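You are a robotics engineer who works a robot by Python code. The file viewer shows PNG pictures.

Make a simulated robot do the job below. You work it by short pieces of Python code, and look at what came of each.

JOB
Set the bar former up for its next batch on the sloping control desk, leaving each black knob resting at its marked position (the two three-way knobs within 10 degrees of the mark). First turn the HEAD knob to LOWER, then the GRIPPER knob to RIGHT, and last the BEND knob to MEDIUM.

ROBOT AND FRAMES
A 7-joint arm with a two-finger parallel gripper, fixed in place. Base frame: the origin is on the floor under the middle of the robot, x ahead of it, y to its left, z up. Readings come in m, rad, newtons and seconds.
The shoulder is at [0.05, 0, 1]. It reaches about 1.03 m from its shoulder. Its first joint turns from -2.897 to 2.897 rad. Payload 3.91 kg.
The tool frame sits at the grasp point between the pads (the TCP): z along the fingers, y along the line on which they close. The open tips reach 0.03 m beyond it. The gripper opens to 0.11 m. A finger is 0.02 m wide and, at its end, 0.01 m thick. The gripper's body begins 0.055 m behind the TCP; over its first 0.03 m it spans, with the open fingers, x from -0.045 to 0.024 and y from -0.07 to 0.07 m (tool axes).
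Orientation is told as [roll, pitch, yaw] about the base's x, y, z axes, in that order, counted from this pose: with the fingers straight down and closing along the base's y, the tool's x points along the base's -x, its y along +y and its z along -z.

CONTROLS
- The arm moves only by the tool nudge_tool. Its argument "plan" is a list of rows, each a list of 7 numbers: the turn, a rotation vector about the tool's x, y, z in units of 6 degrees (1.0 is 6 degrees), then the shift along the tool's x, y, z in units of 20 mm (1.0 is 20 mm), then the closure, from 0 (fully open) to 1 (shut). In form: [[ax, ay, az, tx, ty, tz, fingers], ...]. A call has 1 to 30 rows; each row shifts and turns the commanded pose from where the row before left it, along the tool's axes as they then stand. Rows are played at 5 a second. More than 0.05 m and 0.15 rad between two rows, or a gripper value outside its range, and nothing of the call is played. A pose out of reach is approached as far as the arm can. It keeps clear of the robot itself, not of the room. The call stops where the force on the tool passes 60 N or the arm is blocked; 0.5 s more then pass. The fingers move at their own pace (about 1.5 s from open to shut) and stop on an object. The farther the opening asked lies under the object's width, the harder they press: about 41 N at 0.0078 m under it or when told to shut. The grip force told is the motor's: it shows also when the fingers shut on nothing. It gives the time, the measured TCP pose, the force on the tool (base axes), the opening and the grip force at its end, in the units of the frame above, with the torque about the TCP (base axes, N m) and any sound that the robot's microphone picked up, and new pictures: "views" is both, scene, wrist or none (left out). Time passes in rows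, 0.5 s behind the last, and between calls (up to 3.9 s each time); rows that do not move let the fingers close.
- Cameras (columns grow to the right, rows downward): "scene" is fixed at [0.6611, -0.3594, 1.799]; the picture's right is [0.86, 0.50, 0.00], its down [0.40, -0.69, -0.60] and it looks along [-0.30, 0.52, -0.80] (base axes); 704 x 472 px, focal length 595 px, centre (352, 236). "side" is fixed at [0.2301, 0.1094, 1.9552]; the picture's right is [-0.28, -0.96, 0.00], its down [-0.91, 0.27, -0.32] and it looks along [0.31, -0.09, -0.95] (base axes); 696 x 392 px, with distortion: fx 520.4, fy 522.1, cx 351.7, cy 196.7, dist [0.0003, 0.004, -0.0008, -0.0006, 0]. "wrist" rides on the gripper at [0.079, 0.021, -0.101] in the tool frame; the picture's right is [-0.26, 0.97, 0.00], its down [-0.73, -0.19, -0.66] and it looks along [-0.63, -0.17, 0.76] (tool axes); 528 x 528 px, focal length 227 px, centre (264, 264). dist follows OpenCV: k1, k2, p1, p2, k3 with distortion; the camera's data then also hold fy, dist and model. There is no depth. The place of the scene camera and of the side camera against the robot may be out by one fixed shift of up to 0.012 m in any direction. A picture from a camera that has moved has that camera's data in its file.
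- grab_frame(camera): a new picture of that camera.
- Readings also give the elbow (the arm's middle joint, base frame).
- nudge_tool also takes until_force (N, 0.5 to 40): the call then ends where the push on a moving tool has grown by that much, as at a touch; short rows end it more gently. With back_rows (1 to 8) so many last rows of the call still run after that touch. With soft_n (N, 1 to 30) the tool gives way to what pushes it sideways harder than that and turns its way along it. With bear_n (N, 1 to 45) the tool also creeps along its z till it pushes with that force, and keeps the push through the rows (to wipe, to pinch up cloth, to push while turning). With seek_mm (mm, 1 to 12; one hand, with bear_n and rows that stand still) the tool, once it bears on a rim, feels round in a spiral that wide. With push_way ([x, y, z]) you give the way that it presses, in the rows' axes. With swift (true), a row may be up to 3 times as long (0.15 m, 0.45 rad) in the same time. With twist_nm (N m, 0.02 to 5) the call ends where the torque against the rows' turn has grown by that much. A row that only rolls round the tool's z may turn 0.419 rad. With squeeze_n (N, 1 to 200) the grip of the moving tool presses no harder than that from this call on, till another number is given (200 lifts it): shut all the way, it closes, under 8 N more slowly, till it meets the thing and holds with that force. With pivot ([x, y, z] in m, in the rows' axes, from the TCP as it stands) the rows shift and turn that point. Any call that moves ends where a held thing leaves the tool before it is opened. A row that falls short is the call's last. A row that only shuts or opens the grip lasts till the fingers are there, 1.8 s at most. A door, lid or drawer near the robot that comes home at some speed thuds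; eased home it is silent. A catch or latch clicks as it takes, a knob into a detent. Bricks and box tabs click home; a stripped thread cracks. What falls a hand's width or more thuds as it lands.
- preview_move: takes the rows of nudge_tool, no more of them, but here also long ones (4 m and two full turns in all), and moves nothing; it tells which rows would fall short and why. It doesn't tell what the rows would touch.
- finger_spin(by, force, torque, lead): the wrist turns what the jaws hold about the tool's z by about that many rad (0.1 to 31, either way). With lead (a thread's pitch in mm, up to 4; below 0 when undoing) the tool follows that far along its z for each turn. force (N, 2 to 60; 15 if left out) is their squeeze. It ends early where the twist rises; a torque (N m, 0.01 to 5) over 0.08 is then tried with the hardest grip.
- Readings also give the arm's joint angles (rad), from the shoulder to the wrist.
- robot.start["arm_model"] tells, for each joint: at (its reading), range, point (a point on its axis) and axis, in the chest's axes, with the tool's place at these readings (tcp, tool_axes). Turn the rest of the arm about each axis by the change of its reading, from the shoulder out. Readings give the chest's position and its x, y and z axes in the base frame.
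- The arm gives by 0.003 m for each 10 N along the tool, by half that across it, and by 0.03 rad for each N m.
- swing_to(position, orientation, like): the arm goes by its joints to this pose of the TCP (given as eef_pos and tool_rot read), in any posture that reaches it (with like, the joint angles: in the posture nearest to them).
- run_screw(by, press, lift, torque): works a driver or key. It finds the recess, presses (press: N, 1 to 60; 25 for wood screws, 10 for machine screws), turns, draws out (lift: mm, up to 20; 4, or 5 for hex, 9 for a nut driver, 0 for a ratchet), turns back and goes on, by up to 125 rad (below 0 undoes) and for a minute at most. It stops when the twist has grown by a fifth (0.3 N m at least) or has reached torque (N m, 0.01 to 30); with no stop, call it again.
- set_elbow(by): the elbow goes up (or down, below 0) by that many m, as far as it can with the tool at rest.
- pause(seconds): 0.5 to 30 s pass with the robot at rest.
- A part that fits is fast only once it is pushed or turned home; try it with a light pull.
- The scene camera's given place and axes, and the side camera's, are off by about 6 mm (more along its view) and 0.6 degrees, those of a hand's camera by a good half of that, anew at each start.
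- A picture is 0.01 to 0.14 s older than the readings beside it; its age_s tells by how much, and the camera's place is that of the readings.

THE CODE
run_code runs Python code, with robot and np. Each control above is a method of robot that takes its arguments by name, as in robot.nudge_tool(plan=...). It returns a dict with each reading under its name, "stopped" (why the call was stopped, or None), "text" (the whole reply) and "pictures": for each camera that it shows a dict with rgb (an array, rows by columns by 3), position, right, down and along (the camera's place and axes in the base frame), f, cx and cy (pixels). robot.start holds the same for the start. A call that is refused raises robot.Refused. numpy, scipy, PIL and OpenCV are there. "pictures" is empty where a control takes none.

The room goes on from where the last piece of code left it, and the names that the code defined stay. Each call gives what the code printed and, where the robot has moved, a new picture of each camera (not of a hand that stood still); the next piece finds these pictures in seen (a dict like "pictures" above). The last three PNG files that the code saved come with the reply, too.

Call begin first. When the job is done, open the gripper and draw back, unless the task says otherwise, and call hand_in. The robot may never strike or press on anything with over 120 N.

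Request:
begin()

```text
The code runs in /workdir/runs/start0.
time_s: 0.0
eef_pos: [0.3506, 0.2585, 1.317]
tool_rot: [0.0, 0.001, 0.001]
contact_force: [-0.2, -0.6, 1.3]
ft_torque: [0.01, 0.02, 0.01]
grip_width: 0.1099
grip_force: 0.0
joint angles: [-0.682, -0.079, 0.026, 1.497, 0.002, 1.723, 0.709]
elbow: [0.0514, 0.0024, 1.4208]
chest position: [0.0003, -0.0007, 0.9992]
chest axes: [[1.0, 0.0, 0.0], [0.0, 1.0, 0.0], [0.0, 0.0, 1.0]]
at 0 s; pictures: scene, wrist, side
```

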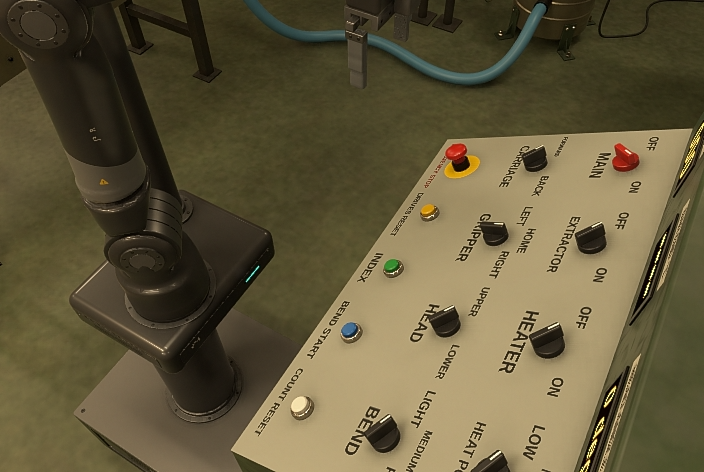

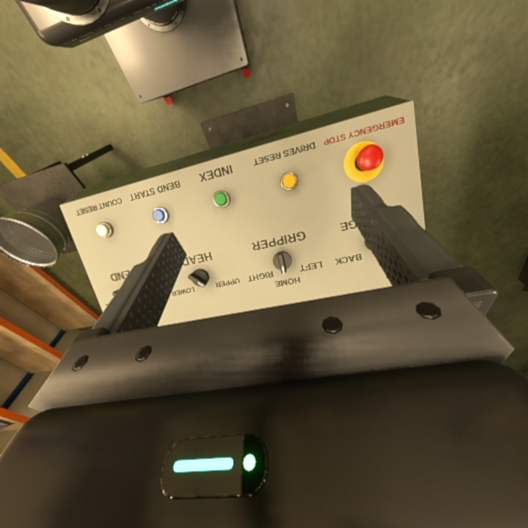

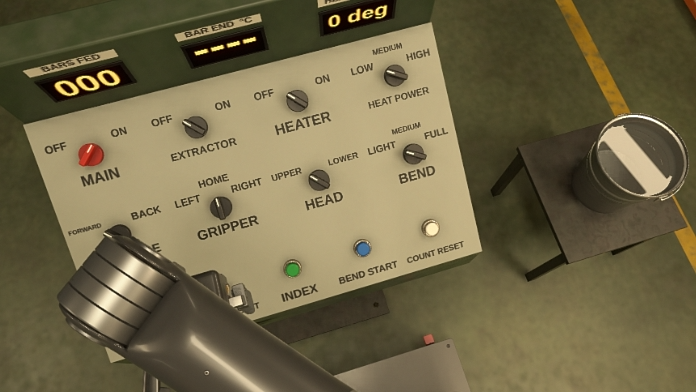

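```python
from PIL import Image
print(robot.start.keys())
for k,v in robot.start['pictures'].items():
    print(k,{a:(b if a!='rgb' else b.shape) for a,b in v.items()})
print(robot.start['arm_model'])
print(robot.start['text'])
P=robot.start['pictures']
def save(im,name,box=None,s=3):
    I=Image.fromarray(im)
    if box: I=I.crop(box)
    I=I.resize((int(I.width*s),int(I.height*s)),Image.BICUBIC); I.save(name)
save(P['side']['rgb'],'a.png',(150,100,500,320),4)
save(P['scene']['rgb'],'b.png',(230,120,704,472),3)
save(P['wrist']['rgb'],'c.png',(50,80,450,340),3)
```

```text
dict_keys(['stopped', 'text', 'time_s', 'eef_pos', 'tool_rot', 'contact_force', 'ft_torque', 'grip_width', 'grip_force', 'joint angles', 'elbow', 'chest position', 'chest axes', 'pictures', 'arm_model'])
scene {'position': array([ 0.6611, -0.3594,  1.799 ]), 'right': array([0.8638, 0.5038, 0.    ]), 'down': array([ 0.4019, -0.6892, -0.6029]), 'along': array([-0.3037,  0.5208, -0.7978]), 'f': 595.1, 'cx': 352.0, 'cy': 236.0, 'age_s': 0.135, 'rgb': (472, 704, 3)}
wrist {'position': array([0.2692, 0.2781, 1.4173]), 'right': array([ 2.574e-01,  9.663e-01, -2.000e-04]), 'down': array([ 0.7305, -0.1944,  0.6546]), 'along': array([ 0.6326, -0.1686, -0.7559]), 'f': 227.2, 'cx': 264.0, 'cy': 264.0, 'age_s': 0.142, 'rgb': (528, 528, 3)}
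side {'position': array([0.2301, 0.1094, 1.9552]), 'right': array([-0.2827, -0.9592,  0.    ]), 'down': array([-0.9087,  0.2678, -0.3203]), 'along': array([ 0.3073, -0.0906, -0.9473]), 'f': 520.4, 'cx': 351.7, 'cy': 196.7, 'fy': 522.1, 'dist': array([ 0.0003,  0.004 , -0.0008, -0.0006,  0.    ]), 'model': 'radial', 'age_s': 0.113, 'rgb': (392, 696, 3)}
{'at': [-0.6819, -0.07889, 0.02635, 1.49732, 0.00209, 1.72316, 0.70843], 'range': [[-2.86234, 2.86234], [-1.46608, 2.05949], [-2.56563, 2.56563], [0.03491, 2.56563], [-2.86234, 2.86234], [-2.00713, 2.00713], [-3.00197, 3.00197]], 'point': [[0.05, 0.0, -0.1798], [0.05, 0.0, 0.0002], [0.0422, -0.0063, 0.1258], [0.0542, 0.0047, 0.4221], [0.1457, 0.0832, 0.4806], [0.3498, 0.2581, 0.5219], [0.3498, 0.2581, 0.4519]], 'axis': [[0.0, 0.0, -1.0], [-0.6303, 0.7764, 0.0], [-0.0613, -0.0498, 0.9969], [-0.6504, 0.7596, -0.0021], [0.7505, 0.6431, 0.1519], [-0.6507, 0.7594, 0.0], [0.0001, 0.0001, -1.0]], 'slides': [False, False, False, False, False, False, False], 'tcp': [0.3498, 0.2582, 0.3169], 'tool_axes': [[-1.0, 0.0, -0.0001], [0.0, 1.0, 0.0001], [0.0001, 0.0001, -1.0]]}
time_s: 0.0
eef_pos: [0.3506, 0.2585, 1.317]
tool_rot: [0.0, 0.001, 0.001]
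contact_force: [-0.2, -0.6, 1.3]
ft_torque: [0.01, 0.02, 0.01]
grip_width: 0.1099
grip_force: 0.0
joint angles: [-0.682, -0.079, 0.026, 1.497, 0.002, 1.723, 0.709]
elbow: [0.0514, 0.0024, 1.4208]
chest position: [0.0003, -0.0007, 0.9992]
chest axes: [[1.0, 0.0, 0.0], [0.0, 1.0, 0.0], [0.0, 0.0, 1.0]]
at 0 s; pictures: a.png, b.png, c.png
```

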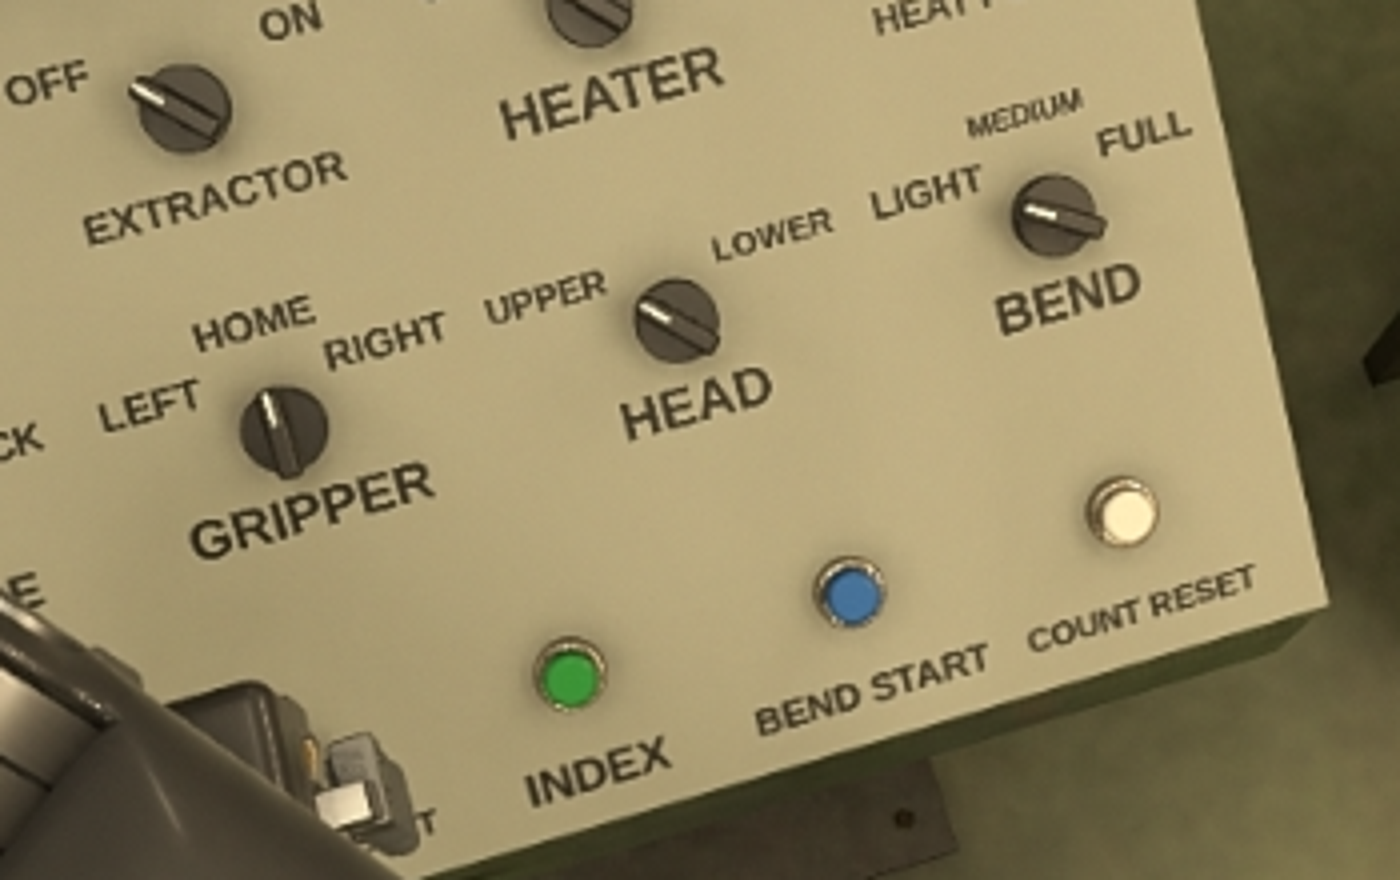

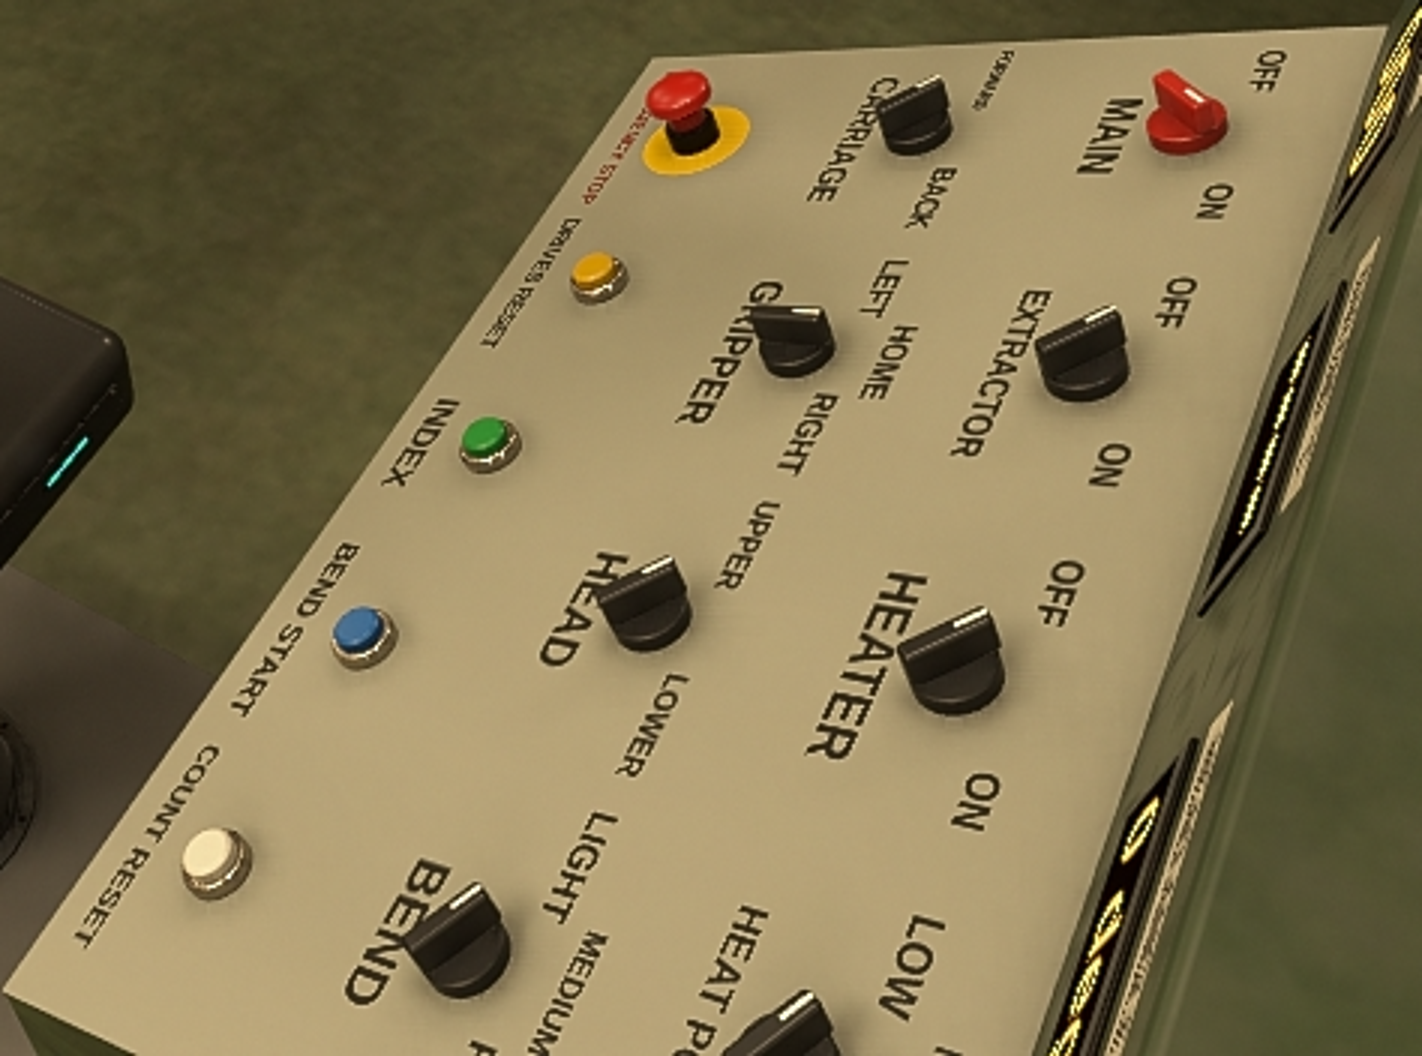

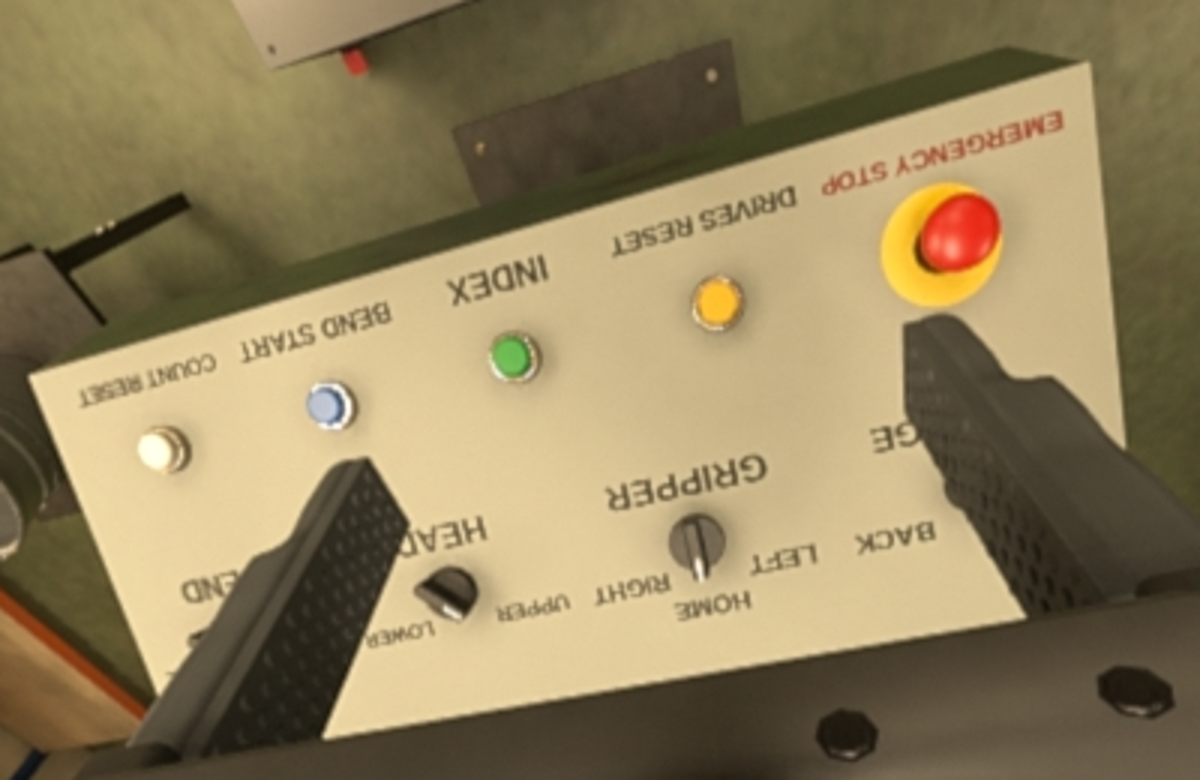

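```python
from scipy.spatial.transform import Rotation as Rot
np.set_printoptions(precision=4,suppress=True)
def ray(c,u,v):
    d=c['along']+c['right']*(u-c['cx'])/c['f']+c['down']*(v-c['cy'])/c.get('fy',c['f'])
    return np.array(c['position']),d/np.linalg.norm(d)
def tri(rs):
    A=np.zeros((3,3));b=np.zeros(3)
    for o,d in rs:
        M=np.eye(3)-np.outer(d,d);A+=M;b+=M@o
    p=np.linalg.solve(A,b)
    return p,[round(float(np.linalg.norm(np.cross(p-o,d))),4) for o,d in rs]
def proj(c,p):
    q=np.asarray(p)-c['position'];z=q@c['along']
    return np.stack([c['cx']+c['f']*(q@c['right'])/z,c['cy']+c.get('fy',c['f'])*(q@c['down'])/z],-1)
sd=lambda u,v:ray(P['side'],150+u/4,100+v/4)
sc=lambda u,v:ray(P['scene'],230+u/3,120+v/3)
wr=lambda u,v:ray(P['wrist'],50+u/3,80+v/3)
pts={'green':[sd(568,679),sc(484,436),wr(511,356)],
'blue':[sd(852,596),sc(357,627),wr(325,406)],
'white':[sd(1128,517),sc(206,850),wr(157,450)],
'cornerFR':[sd(1328,603),sc(3,990),wr(29,375)],
'cornerFL':[sc(652,58),wr(1088,62)],
'cornerBL':[sc(1388,26),ray(P['side'],24,124)],
'headmark':[sd(655,313),sc(658,567)],
'gripmark':[sd(269,410),sc(805,312),wr(701,565)],
'bendmark':[sd(1040,212),sc(467,898)],
'extrmark':[sd(148,94),sc(1100,316)],
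'HOME':[sd(254,324),sc(888,362),wr(713,606)],
'LOWER':[sd(772,235),sc(652,725)],
'INDEX':[sd(598,772),sc(421,442),wr(498,280)],
'ON_e':[sd(290,20),sc(1108,465)],
'LIGHT':[sd(927,192),sc(580,866)],
'RIGHT':[sd(385,341),sc(808,433),wr(632,590)],
'BENDSTART':[sd(872,690),sc(295,628),wr(315,332)],
}
T={}
for k,v in pts.items():
    T[k],e=tri(v);print(k,T[k],e, tri(v[:2])[0])
Q=np.array([T[k] for k in ['cornerFR','cornerFL','cornerBL','HOME','LOWER','INDEX','ON_e','LIGHT','RIGHT','BENDSTART']])
c0=Q.mean(0);n=np.linalg.svd(Q-c0)[2][2];n*=np.sign(n[2]);print(c0,n,(Q-c0)@n,np.degrees(np.arccos(n[2])))
for k in T: print(k,(T[k]-c0)@n)
```

```text
green [0.4373 0.1528 0.9923] [0.0118, 0.0048, 0.0087] [0.4374 0.1631 0.9726]
blue [0.4371 0.0157 0.9954] [0.0108, 0.0054, 0.0077] [0.4374 0.0223 0.9755]
white [ 0.4363 -0.1205  0.9967] [0.0097, 0.0053, 0.0065] [ 0.4364 -0.1175  0.978 ]
cornerFR [ 0.3773 -0.2118  0.9489] [0.0097, 0.0055, 0.007] [ 0.3767 -0.2106  0.9287]
cornerFL [0.3775 0.514  0.9406] [0.0016, 0.0016] [0.3775 0.514  0.9406]
cornerBL [0.7768 0.5353 1.1423] [0.0039, 0.0039] [0.7768 0.5353 1.1423]
headmark [0.5687 0.0787 1.0672] [0.0035, 0.0035] [0.5687 0.0787 1.0672]
gripmark [0.5696 0.2458 1.0827] [0.0104, 0.0037, 0.0076] [0.5715 0.2561 1.069 ]
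bendmark [ 0.5664 -0.1058  1.0669] [0.0039, 0.0039] [ 0.5664 -0.1058  1.0669]
extrmark [0.701 0.266 1.138] [0.0038, 0.0038] [0.701 0.266 1.138]
HOME [0.6166 0.2451 1.0737] [0.011, 0.0044, 0.0078] [0.6193 0.2567 1.0569]
LOWER [0.5986 0.0145 1.0464] [0.004, 0.004] [0.5986 0.0145 1.0464]
INDEX [0.3985 0.1529 0.9568] [0.0112, 0.0045, 0.0081] [0.3975 0.1628 0.9369]
ON_e [0.7306 0.2015 1.1179] [0.0041, 0.0041] [0.7306 0.2015 1.1179]
LIGHT [ 0.5991 -0.0621  1.0469] [0.0036, 0.0036] [ 0.5991 -0.0621  1.0469]
RIGHT [0.5963 0.1912 1.0635] [0.0112, 0.0046, 0.008] [0.5991 0.202  1.0456]
BENDSTART [0.3988 0.0163 0.9576] [0.0111, 0.0055, 0.0077] [0.398  0.023  0.9362]
[0.547  0.1597 1.0295] [-0.4419 -0.0014  0.8971] [ 0.0032 -0.0053 -0.0008  0.0088 -0.0074  0.0005 -0.0018 -0.0071  0.0087
  0.0013] 26.22297984584228
green 0.015143399845253367
blue 0.018264960928140058
white 0.019959931933124075
cornerFR 0.003232144160297765
cornerFL -0.005343642845253192
cornerBL -0.0008396754586834191
headmark 0.024438498723821034
gripmark 0.03760875010221066
bendmark 0.02537592616068681
extrmark 0.02918229052705518
HOME 0.008787200376457662
LOWER -0.00736796329276063
INDEX 0.0004831897063074141
ON_e -0.0018064163208614441
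LIGHT -0.007092594194386718
RIGHT 0.008696890692498169
BENDSTART 0.0012508671763844404
at 0 s; pictures: none, as the robot has not moved
```

```python
R0=np.diag([-1.,1,-1])
def Rof(r): return Rot.from_euler('xyz',r['tool_rot']).as_matrix()@R0
last=robot.start
def rows_to(p0,Ra,p1,Rb,g,step=0.02,astep=0.09):
    rv=Rot.from_matrix(Ra.T@Rb).as_rotvec()
    N=int(max(1,np.ceil(np.linalg.norm(p1-p0)/step),np.ceil(np.linalg.norm(rv)/astep)))
    rows=[];R=Ra.copy()
    for i in range(N):
        t=R.T@((p1-p0)/N)
        rows.append([*(rv/N/np.radians(6)),*(t/0.02),g])
        R=R@Rot.from_rotvec(rv/N).as_matrix()
    return [[float(x) for x in r] for r in rows]
def brief(r):
    print('t',r['time_s'],'p',np.array(r['eef_pos']),'rot',np.array(r['tool_rot']),'F',r['contact_force'],'T',r['ft_torque'],'w',r['grip_width'],'gf',r['grip_force'],'stop',r['stopped'])
def goto(p,R,g,step=0.02,astep=0.09,views='none',**kw):
    global last
    rows=rows_to(np.array(last['eef_pos']),Rof(last),np.array(p),R,g,step,astep)
    assert len(rows)<=30,len(rows)
    last=robot.nudge_tool(plan=rows,views=views,**kw); brief(last); return last
def frame(n):
    n=n/np.linalg.norm(n); z=-n; y=np.array([0,1.,0]); y=y-z*(y@z); y/=np.linalg.norm(y); return np.stack([np.cross(y,z),y,z],1)
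n=np.array([-0.455,0,0.89]);n/=np.linalg.norm(n)
Rp=frame(n)
head=np.array([0.575,0.07,1.04])
tp=head+0.17*n
print(robot.preview_move(plan=rows_to(np.array(last['eef_pos']),Rof(last),tp,Rp,0))['text'])
r=goto(tp,Rp,0,views='wrist');print(tp,r['text'])
shots=[]
def snap():
    global last
    last=robot.pause(seconds=0.5)
    q=robot.grab_frame(camera='wrist')
    c=q['pictures']['wrist']; shots.append(dict(c=c,p=np.array(last['eef_pos']),R=Rof(last))); return c
c=snap();save(c['rgb'],'a.png',None,2)
```

```text
every row is in reach
t 3.3 p [0.4985 0.0699 1.1914] rot [-0.001 -0.475  0.002] F [0.9, -0.1, -0.8] T [-0.01, 0.01, -0.01] w 0.1099 gf 0.0 stop None
[0.4976 0.07   1.1914] time_s: 3.3
eef_pos: [0.4985, 0.0699, 1.1914]
tool_rot: [-0.001, -0.475, 0.002]
contact_force: [0.9, -0.1, -0.8]
ft_torque: [-0.01, 0.01, -0.01]
grip_width: 0.1099
grip_force: 0.0
joint angles: [-0.475, -0.192, -0.239, 1.97, -0.188, 0.901, 0.311]
elbow: [0.0176, -0.0277, 1.4214]
joints allow a turn about the tool's z of: [2.793, -4.189]
chest position: [0.0003, -0.0008, 0.9992]
chest axes: [[1.0, 0.0, 0.0], [0.0, 1.0, 0.0], [0.0, 0.0, 1.0]]
at 4 s; pictures: scene, wrist, side, a.png
```

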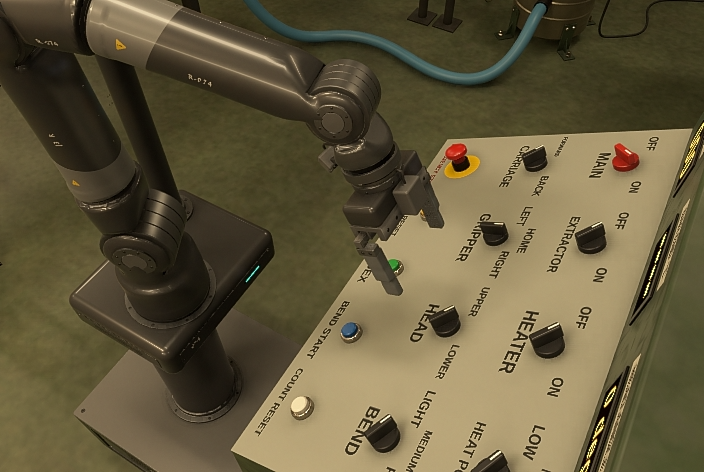

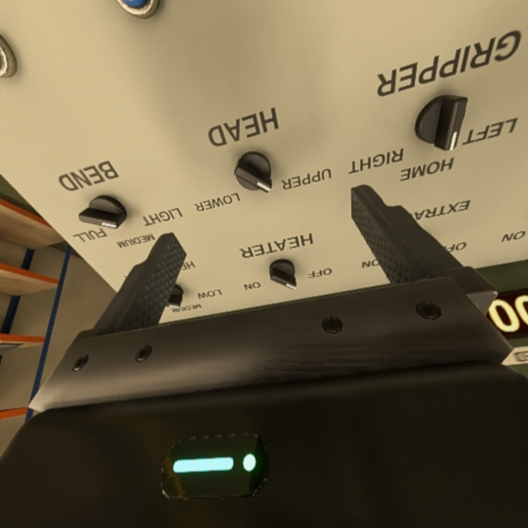

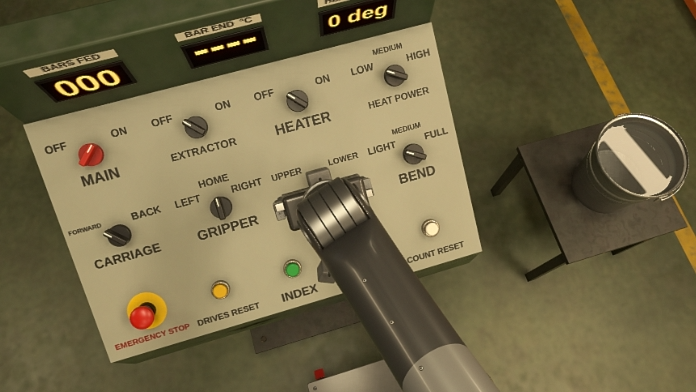

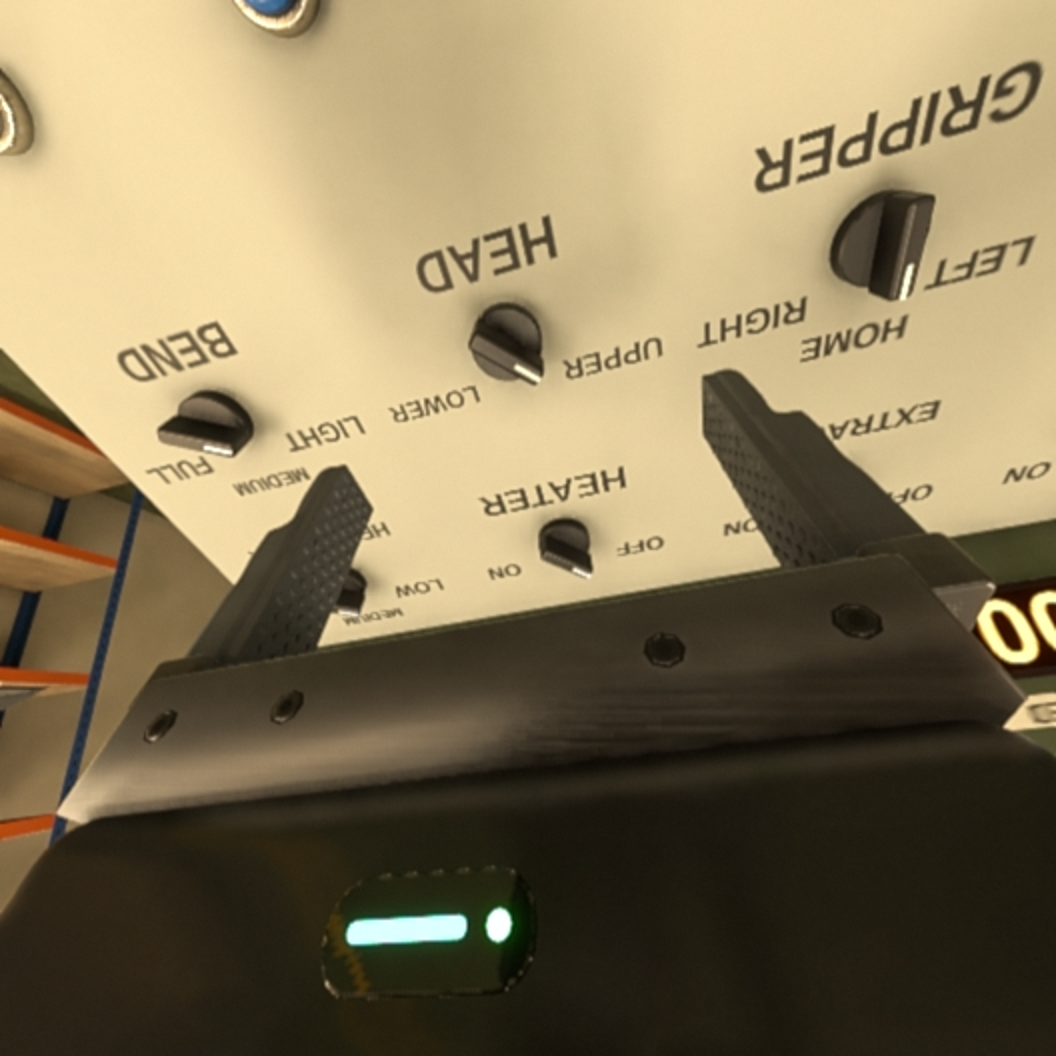

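```python
def Rz(deg): return Rot.from_rotvec([0,0,np.radians(deg)]).as_matrix()
up=-Rp[:,0]; ey=Rp[:,1]
for (du,dy,h,a) in [(0,0,0.12,-45),(0,0,0.12,0),(0,0,0.12,45),(0,0.17,0.12,45),(0,0.17,0.12,0),(-0.05,0.1,0.15,0),(0,-0.1,0.15,0),(0,-0.18,0.12,-60),(0,-0.18,0.12,0)]:
    goto(head+h*n+du*up+dy*ey,Rp@Rz(a),0,step=0.025,astep=0.12); snap()
ims=[s['c']['rgb'][:400] for s in shots[1:]]
M=np.vstack([np.hstack(ims[i:i+3]) for i in (0,3,6)]);Image.fromarray(M).save('a.png')
```

```text
t 5.6 p [0.5196 0.0689 1.1456] rot [-0.342 -0.325  0.844] F [0.1, -0.2, 0.6] T [0.0, -0.02, -0.01] w 0.1099 gf 0.1 stop None
t 7.9 p [0.5203 0.0704 1.1464] rot [ 0.006 -0.478 -0.005] F [-0.9, 0.3, 0.4] T [0.01, 0.04, -0.01] w 0.1099 gf 0.1 stop None
t 10.2 p [0.5199 0.0693 1.1481] rot [ 0.343 -0.328 -0.844] F [0.1, -0.1, -0.1] T [0.0, -0.01, -0.02] w 0.1099 gf 0.2 stop None
t 12.7 p [0.5214 0.242  1.1473] rot [ 0.347 -0.333 -0.845] F [0.5, 0.1, -0.5] T [0.01, 0.03, 0.02] w 0.1099 gf 0.1 stop None
t 15.0 p [0.5196 0.2379 1.1469] rot [ 0.002 -0.466  0.003] F [0.8, 0.3, -0.2] T [-0.02, 0.03, 0.0] w 0.1099 gf 0.1 stop None
t 16.6 p [0.4618 0.1707 1.1479] rot [ 0.    -0.477  0.   ] F [-0.9, -0.3, -0.8] T [-0.01, 0.0, 0.0] w 0.1099 gf 0.0 stop None
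t 19.3 p [ 0.5068 -0.0322  1.1744] rot [ 0.002 -0.474  0.001] F [0.4, -0.1, 0.3] T [0.02, -0.04, -0.01] w 0.1099 gf 0.0 stop None
t 22.0 p [ 0.5199 -0.1098  1.1474] rot [-0.419 -0.225  1.098] F [0.2, 0.5, -0.5] T [0.02, -0.04, -0.01] w 0.1099 gf 0.1 stop None
t 24.7 p [ 0.5205 -0.1096  1.1473] rot [ 0.008 -0.469 -0.007] F [-0.1, -0.1, 0.7] T [0.01, 0.0, 0.01] w 0.1099 gf 0.1 stop None
at 25 s; pictures: scene, wrist, side, a.png
```

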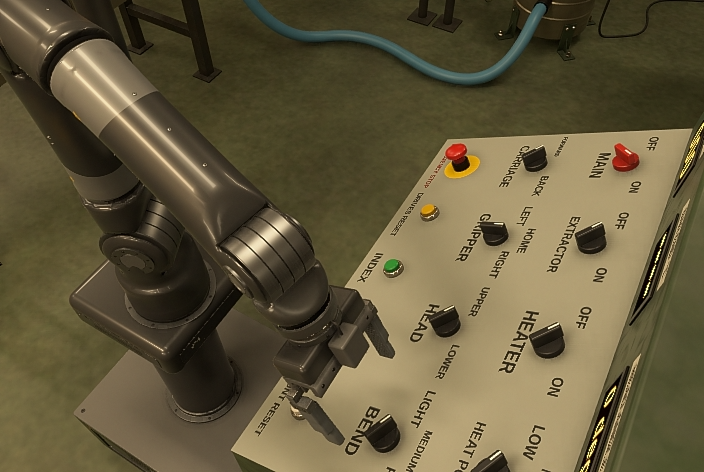

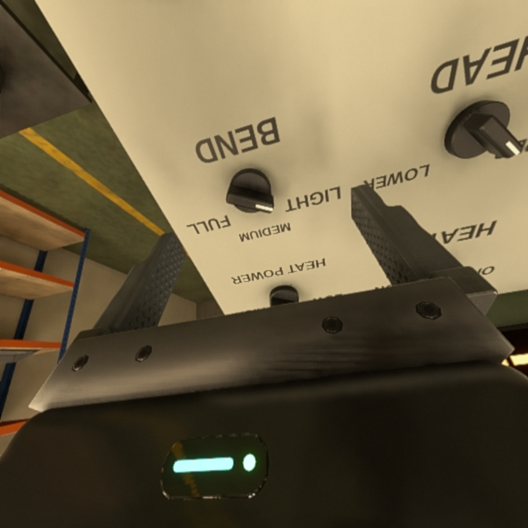

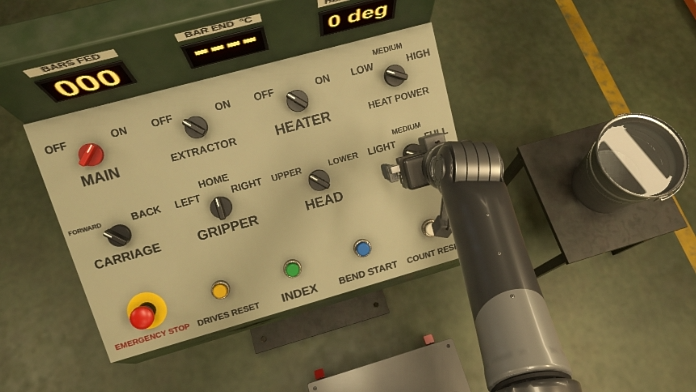

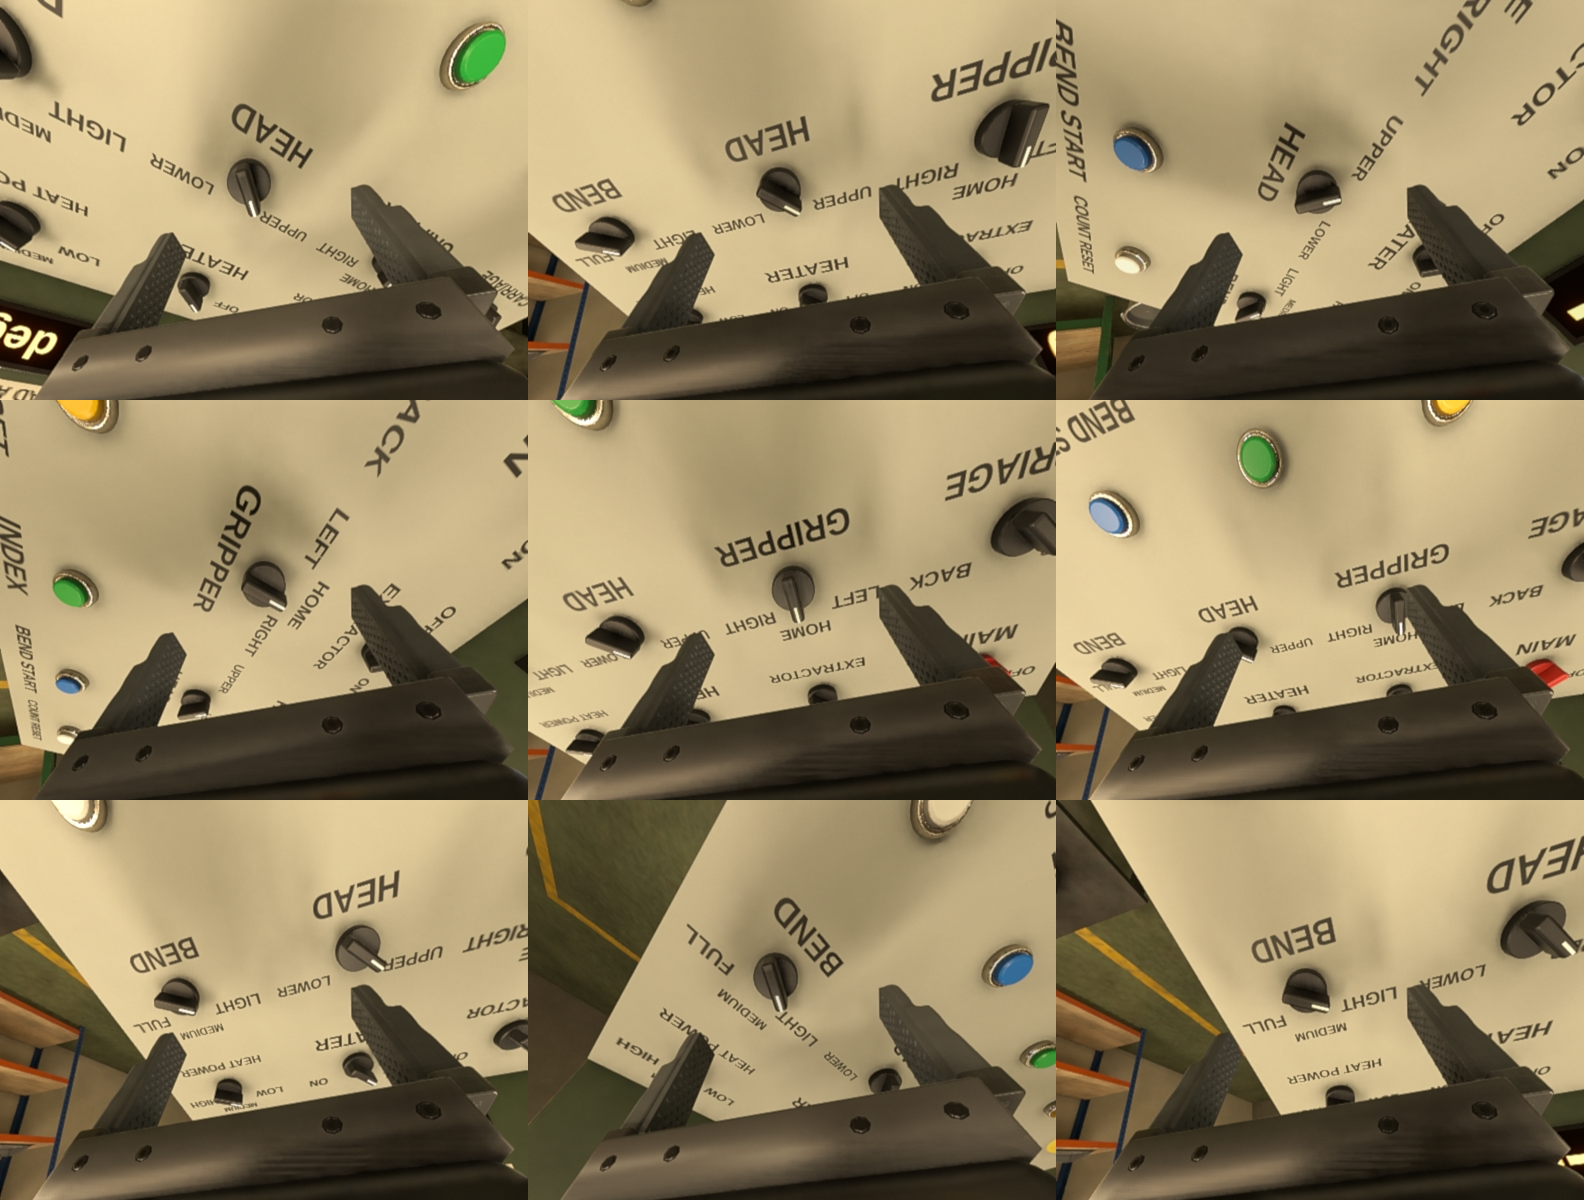

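```python
import cv2
from scipy.optimize import least_squares
def rect(c,O,ex,eu,xr,ur,res=0.0005,mask=None):
    xs=np.arange(xr[0],xr[1],res);us=np.arange(ur[1],ur[0],-res)
    X,U=np.meshgrid(xs,us);W=O+X[...,None]*ex+U[...,None]*eu
    uv=proj(c,W).astype(np.float32)-0.5
    z=(W-c['position'])@c['along'];uv[z<0.02]=-10
    im=cv2.remap(c['rgb'],uv[...,0],uv[...,1],cv2.INTER_CUBIC)
    m=None if mask is None else cv2.remap(mask,uv[...,0],uv[...,1],cv2.INTER_NEAREST)
    return im,m,W,uv+0.5
mask=np.full((528,528),255,np.uint8)
cv2.fillPoly(mask,[np.array([(0,528),(0,400),(70,325),(150,228),(182,226),(194,255),(165,318),(375,283),(344,215),(344,178),(375,178),(415,200),(470,258),(528,290),(528,528)])],0)
ex=np.array([0,-1.,0]);eu=up.copy()
sift=cv2.SIFT_create(contrastThreshold=0.03)
F=[]
for s in shots:
    im,m,W,uv=rect(s['c'],head,ex,eu,(-0.33,0.3),(-0.22,0.2),0.0007,mask)
    g=cv2.cvtColor(im,cv2.COLOR_RGB2GRAY)
    # mask out knobs (dark blobs)
    dark=cv2.morphologyEx((g<95).astype(np.uint8),cv2.MORPH_OPEN,np.ones((11,11)))
    m=cv2.erode(((m>0)&(cv2.dilate(dark,np.ones((25,25)))==0)).astype(np.uint8),np.ones((9,9)))
    kp,de=sift.detectAndCompute(g,m)
    xy=np.array([k.pt for k in kp],np.float32)
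    px=np.stack([cv2.remap(uv[...,i],xy[:,:1],xy[:,1:],cv2.INTER_LINEAR)[:,0] for i in (0,1)],1)
    F.append((xy,px,de))
Mt=[]
bf=cv2.BFMatcher()
for i in range(len(shots)):
  for j in range(i+1,len(shots)):
    ms=[a for a,b in bf.knnMatch(F[i][2],F[j][2],k=2) if a.distance<0.8*b.distance and np.linalg.norm(F[i][0][a.queryIdx]-F[j][0][a.trainIdx])<35]
    if len(ms)<8: continue
    A=np.array([F[i][0][a.queryIdx] for a in ms]);B=np.array([F[j][0][a.trainIdx] for a in ms])
    H,inl=cv2.estimateAffine2D(A,B,ransacReprojThreshold=2.0)
    ms=[a for a,k in zip(ms,inl.ravel()) if k]
    Mt.append((i,j,np.array([F[i][1][a.queryIdx] for a in ms]),np.array([F[j][1][a.trainIdx] for a in ms])))
print([(i,j,len(a)) for i,j,a,b in Mt])
def corr(s,x):
    c=dict(s['c']);R=s['R'];dR=R@Rot.from_rotvec(x[3:6]).as_matrix()@R.T
    c['position']=c['position']+R@x[:3]
    for k in ('right','down','along'): c[k]=dR@c[k]
    return c
def hit(c,px,O,nn):
    px=np.atleast_2d(px)
    d=c['along']+np.outer((px[:,0]-c['cx'])/c['f'],c['right'])+np.outer((px[:,1]-c['cy'])/c.get('fy',c['f']),c['down'])
    t=((O-c['position'])@nn)/(d@nn);return c['position']+t[:,None]*d
def plane(x):
    nn=n+x[7]*up+x[8]*ey;nn/=np.linalg.norm(nn);return head+x[6]*n,nn
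def res(x):
    O,nn=plane(x);cs=[corr(s,x[:6]+x[9+6*k:15+6*k]) for k,s in enumerate(shots)];o=[]
    for i,j,a,b in Mt:
        o.append((proj(cs[j],hit(cs[i],a,O,nn))-b).ravel());o.append((proj(cs[i],hit(cs[j],b,O,nn))-a).ravel())
    o=np.concatenate(o)
    return np.concatenate([o/2,x[:3]/0.004,x[3:6]/0.008,(x[9:].reshape(-1,6)/np.array([.0005]*3+[.002]*3)).ravel()])
sol=least_squares(res,np.zeros(9+6*len(shots)),loss='soft_l1',x_scale=0.001);X=sol.x
print(X[:9],X[9:].reshape(-1,6),np.std(sol.fun[:-66])*2);O,nn=plane(X);print(O,nn,np.degrees(np.arccos(nn[2])))
```

```text
[(0, 1, 144), (0, 2, 303), (0, 3, 130), (0, 4, 95), (0, 5, 196), (0, 6, 180), (0, 7, 170), (0, 8, 53), (0, 9, 93), (1, 2, 140), (1, 3, 112), (1, 4, 29), (1, 5, 78), (1, 6, 70), (1, 7, 143), (1, 8, 74), (1, 9, 113), (2, 3, 105), (2, 4, 60), (2, 5, 119), (2, 6, 125), (2, 7, 142), (2, 8, 41), (2, 9, 82), (3, 4, 35), (3, 5, 72), (3, 6, 39), (3, 7, 96), (3, 8, 26), (3, 9, 31), (4, 5, 131), (4, 6, 76), (4, 7, 22), (5, 6, 155), (5, 7, 53), (6, 7, 84), (6, 9, 35), (7, 8, 97), (7, 9, 126), (8, 9, 112)]
[-0.007   0.0003 -0.0002 -0.0029  0.0074  0.0022  0.0176 -0.0157  0.0012] [[-0.0002  0.0003  0.0001 -0.0011 -0.0004 -0.0008]
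 [-0.001   0.0001  0.0007 -0.0004  0.0009 -0.0007]
 [ 0.0006 -0.001   0.0001  0.0014  0.0008  0.0012]
 [-0.0002  0.0007 -0.0005 -0.0002 -0.0014  0.0003]
 [-0.     -0.0007 -0.0008  0.0002 -0.      0.0001]
 [ 0.0003 -0.      0.0002 -0.      0.0026 -0.0001]
 [-0.0007  0.0002 -0.     -0.     -0.0018 -0.0002]
 [ 0.0005  0.0002  0.     -0.0006  0.0003 -0.0006]
 [ 0.0003 -0.0001 -0.0002  0.0007 -0.0003  0.0009]
 [-0.     -0.0002  0.0002 -0.      0.      0.0001]] 0.21718638184872152
[0.567  0.07   1.0557] [-0.4692  0.0012  0.8831] 27.979742368943654
at 25 s; pictures: none, as the robot has not moved
```

```python
Rp=frame(nn);up=-Rp[:,0];ey=Rp[:,1];ex=-ey;eu=up;n0=n.copy()
cs=[corr(s,X[:6]+X[9+6*k:15+6*k]) for k,s in enumerate(shots)]
def grid(im,xr,ur,res,step=0.01):
    im=im.copy()
    for x in np.arange(np.ceil(xr[0]/step)*step,xr[1],step):
        for u in np.arange(np.ceil(ur[0]/step)*step,ur[1],step):
            cv2.circle(im,(int(round((x-xr[0])/res)),int(round((ur[1]-u)/res))),1,(255,0,0),-1)
    return im
tiles=[]
for k,yy in [(1,0),(2,0),(3,0),(4,0.17),(5,0.17),(6,0.17),(7,-0.18),(8,-0.18),(9,-0.18)]:
    im=rect(cs[k],O+yy*ey,ex,eu,(-0.06,0.06),(-0.05,0.07),0.00025)[0]
    im=grid(im,(-0.06,0.06),(-0.05,0.07),0.00025);cv2.drawMarker(im,(240,280),(0,255,255),cv2.MARKER_CROSS,14,1);tiles.append(im[:480,:480])
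Image.fromarray(np.vstack([np.hstack(tiles[i:i+3]) for i in (0,3,6)])).save('a.png')
s=shots[9];im=cv2.resize(s['c']['rgb'],None,fx=4,fy=4,interpolation=cv2.INTER_CUBIC)
for c,col in ((s['c'],(255,0,0)),(corr(s,X[:6]),(0,255,0))):
  for sx in (-.01,.01):
    for sy in (-.055,.055):
      for z in (0.03,0.0):
        q=proj(c,s['p']+s['R']@np.array([sx,sy,z]))*4;cv2.circle(im,(int(q[0]),int(q[1])),3,col,-1)
Image.fromarray(im[600:1400,400:1900]).save('b.png')
```

```text
at 25 s; pictures: a.png, b.png
```

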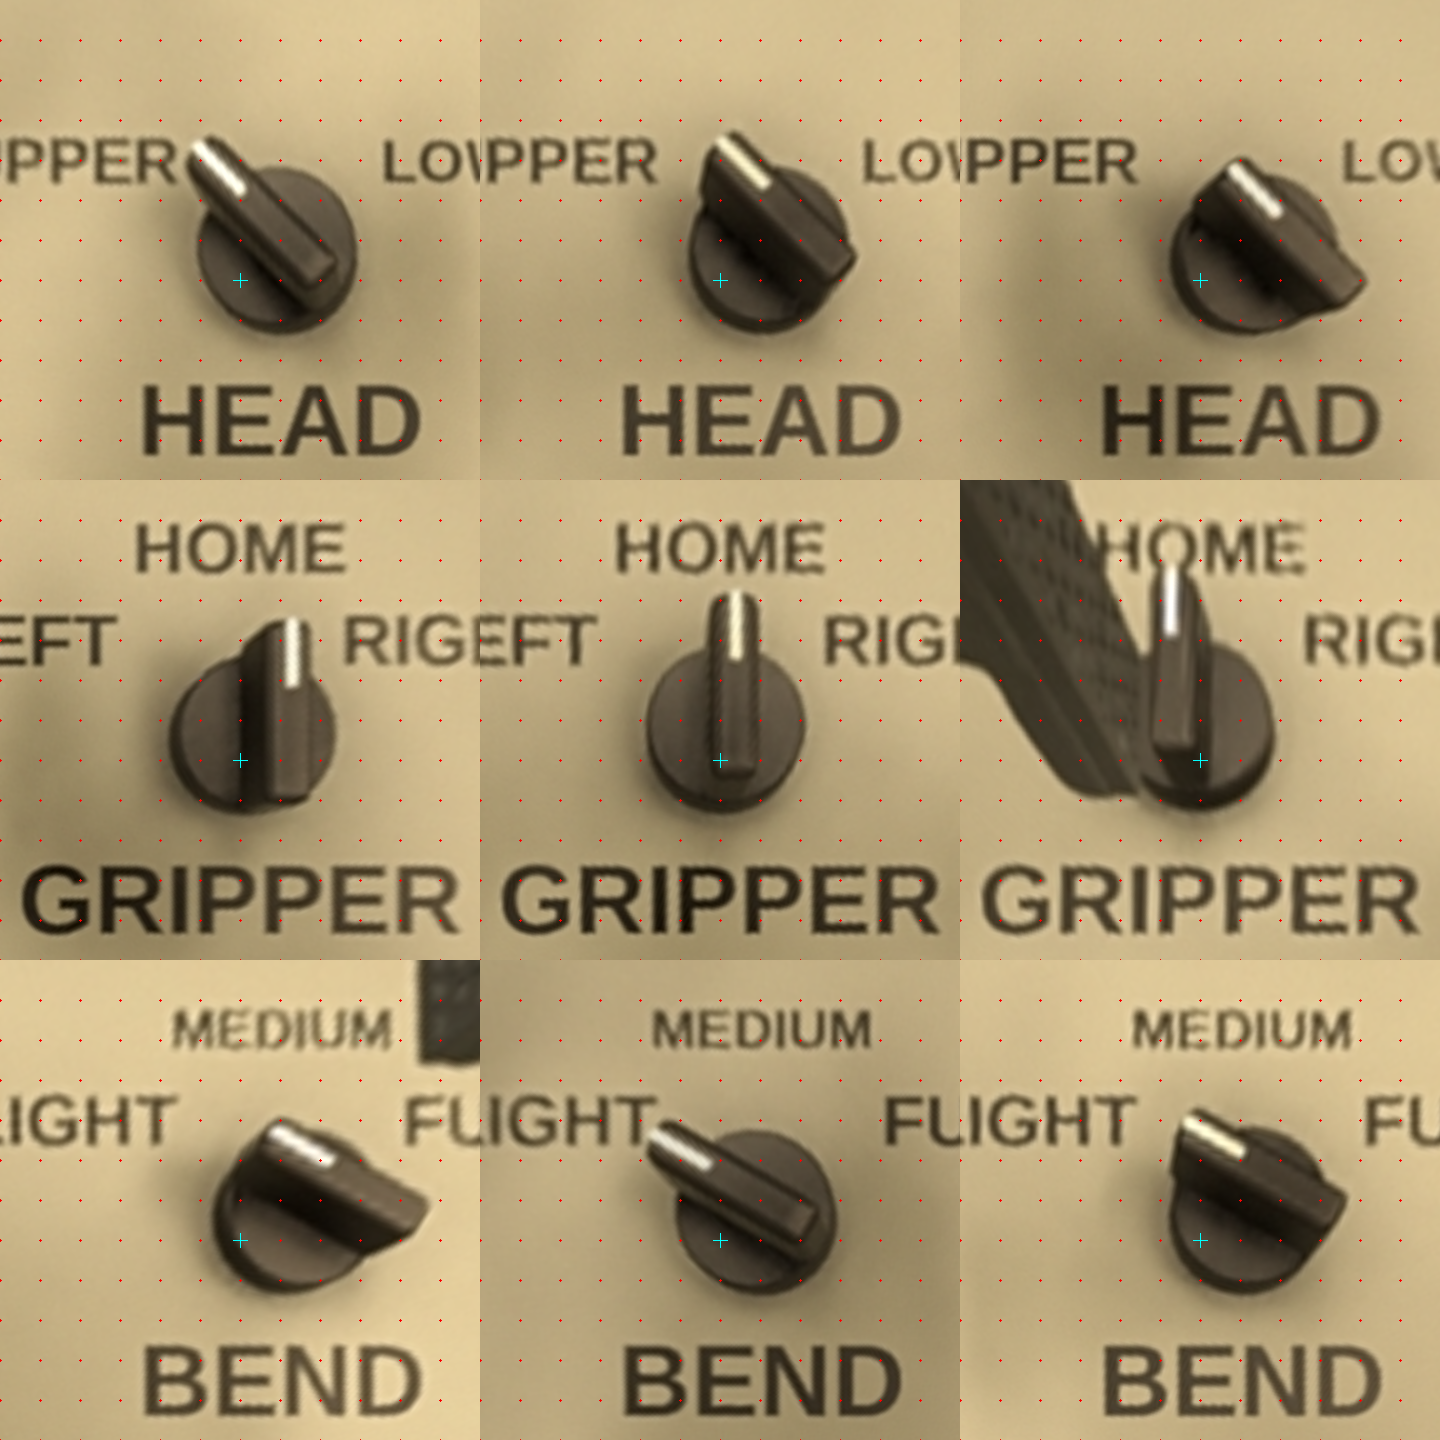

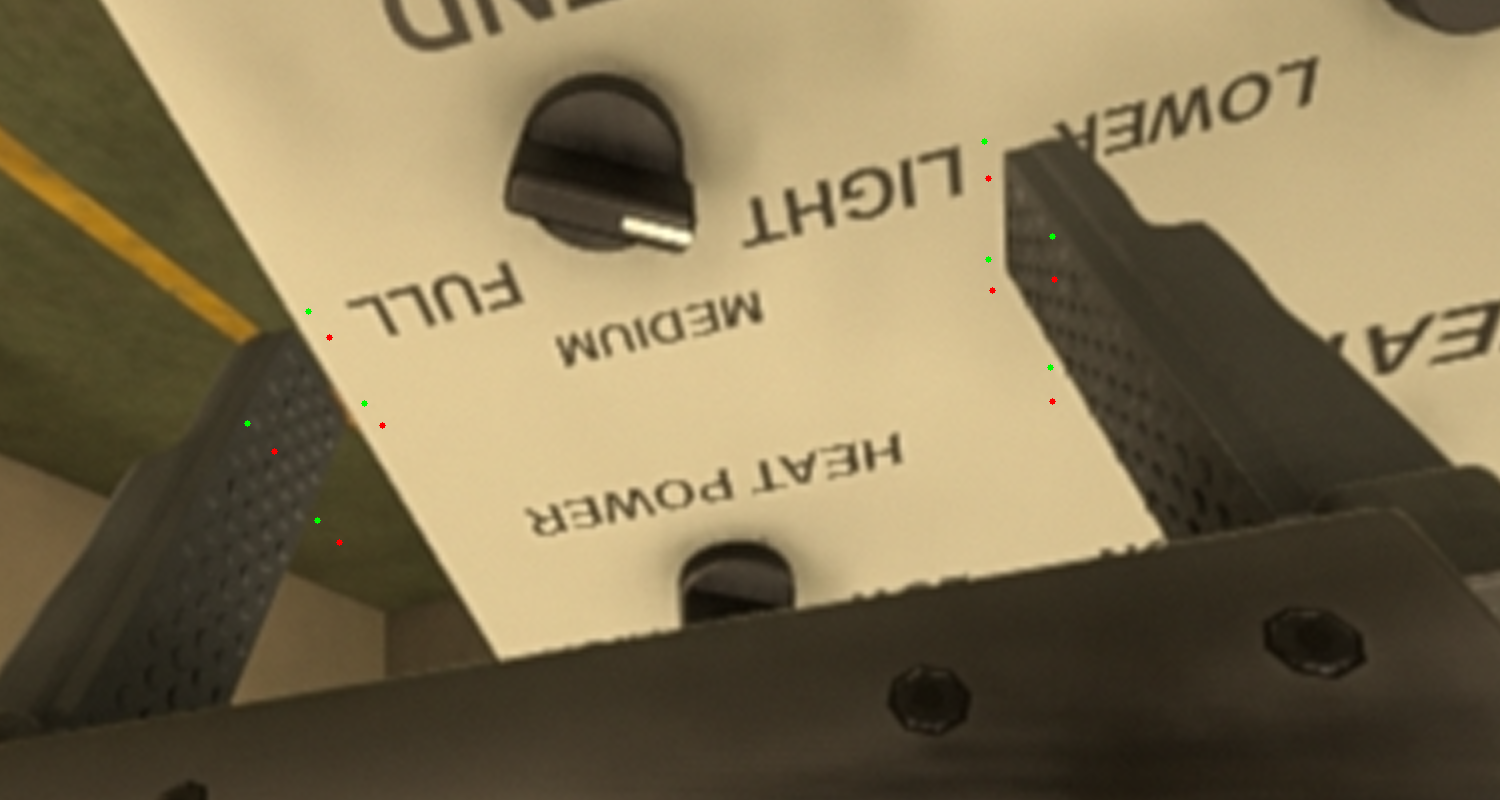

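```python
def tile(k,yy,u,v):
    u%=480;v%=480
    W=O+yy*ey+(-0.06+u*0.00025)*ex+(0.07-v*0.00025)*eu
    d=W-cs[k]['position'];return cs[k]['position'],d/np.linalg.norm(d)
def loc(p): return np.array([(p-O)@ex,(p-O)@eu,(p-O)@nn])
for name,rs in {'head in':[tile(1,0,242,192),tile(2,0,766,186),tile(3,0,1278,214)],
 'head out':[tile(1,0,196,144),tile(2,0,721,139),tile(3,0,1232,165)],
 'head tail':[tile(1,0,324,270),tile(2,0,846,266),tile(3,0,1354,291)],
 'grip in':[tile(4,.17,292,687),tile(5,.17,736,659),tile(6,.17,1171,635)],
 'grip out':[tile(4,.17,292,618),tile(5,.17,736,591),tile(6,.17,1171,565)],
 'grip tail':[tile(4,.17,291,800),tile(5,.17,735,773),tile(6,.17,1172,749)],
 'bend in':[tile(7,-.18,332,1162),tile(8,-.18,710,1165),tile(9,-.18,1244,1153)],
 'bend out':[tile(7,-.18,271,1129),tile(8,-.18,651,1132),tile(9,-.18,1186,1120)],
 'bend tail':[tile(7,-.18,422,1218),tile(8,-.18,808,1222),tile(9,-.18,1339,1209)]}.items():
    p,e=tri(rs);print(name,loc(p),e)
obs=(np.array([(1005,152),(1007,268),(293,328),(347,420)])+[400,600])/4
pt=np.array([(.01,.055,.03),(-.01,.055,.03),(.01,-.055,.03),(-.01,-.055,.03)])
s=shots[9]
f=lambda t:(proj(corr(s,np.r_[t,X[3:6]]),s['p']+pt@s['R'].T)-obs).ravel()
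q=least_squares(f,X[:3]);print(q.x,q.fun)
```

```text
head in [0.0063 0.0087 0.0323] [0.0002, 0.0001, 0.0001]
head out [-0.0033  0.019   0.0321] [0.0002, 0.0002, 0.0003]
head tail [ 0.0235 -0.0072  0.0302] [0.0001, 0.0002, 0.0001]
grip in [-0.1696  0.0104  0.0321] [0.0, 0.0001, 0.0]
grip out [-0.1696  0.0249  0.0324] [0.0001, 0.0002, 0.0003]
grip tail [-0.1696 -0.0134  0.0311] [0.0002, 0.0002, 0.0003]
bend in [0.1859 0.0074 0.0327] [0.0001, 0.0001, 0.0001]
bend out [0.1734 0.0148 0.0318] [0.0002, 0.0002, 0.0003]
bend tail [ 0.2062 -0.0041  0.0312] [0.0001, 0.0001, 0.0002]
[-0.0091 -0.0003  0.0078] [-0.2243 -0.9332 -0.0326  1.1237 -0.5124 -0.4423  0.8739  0.3706]
at 25 s; pictures: none, as the robot has not moved
```

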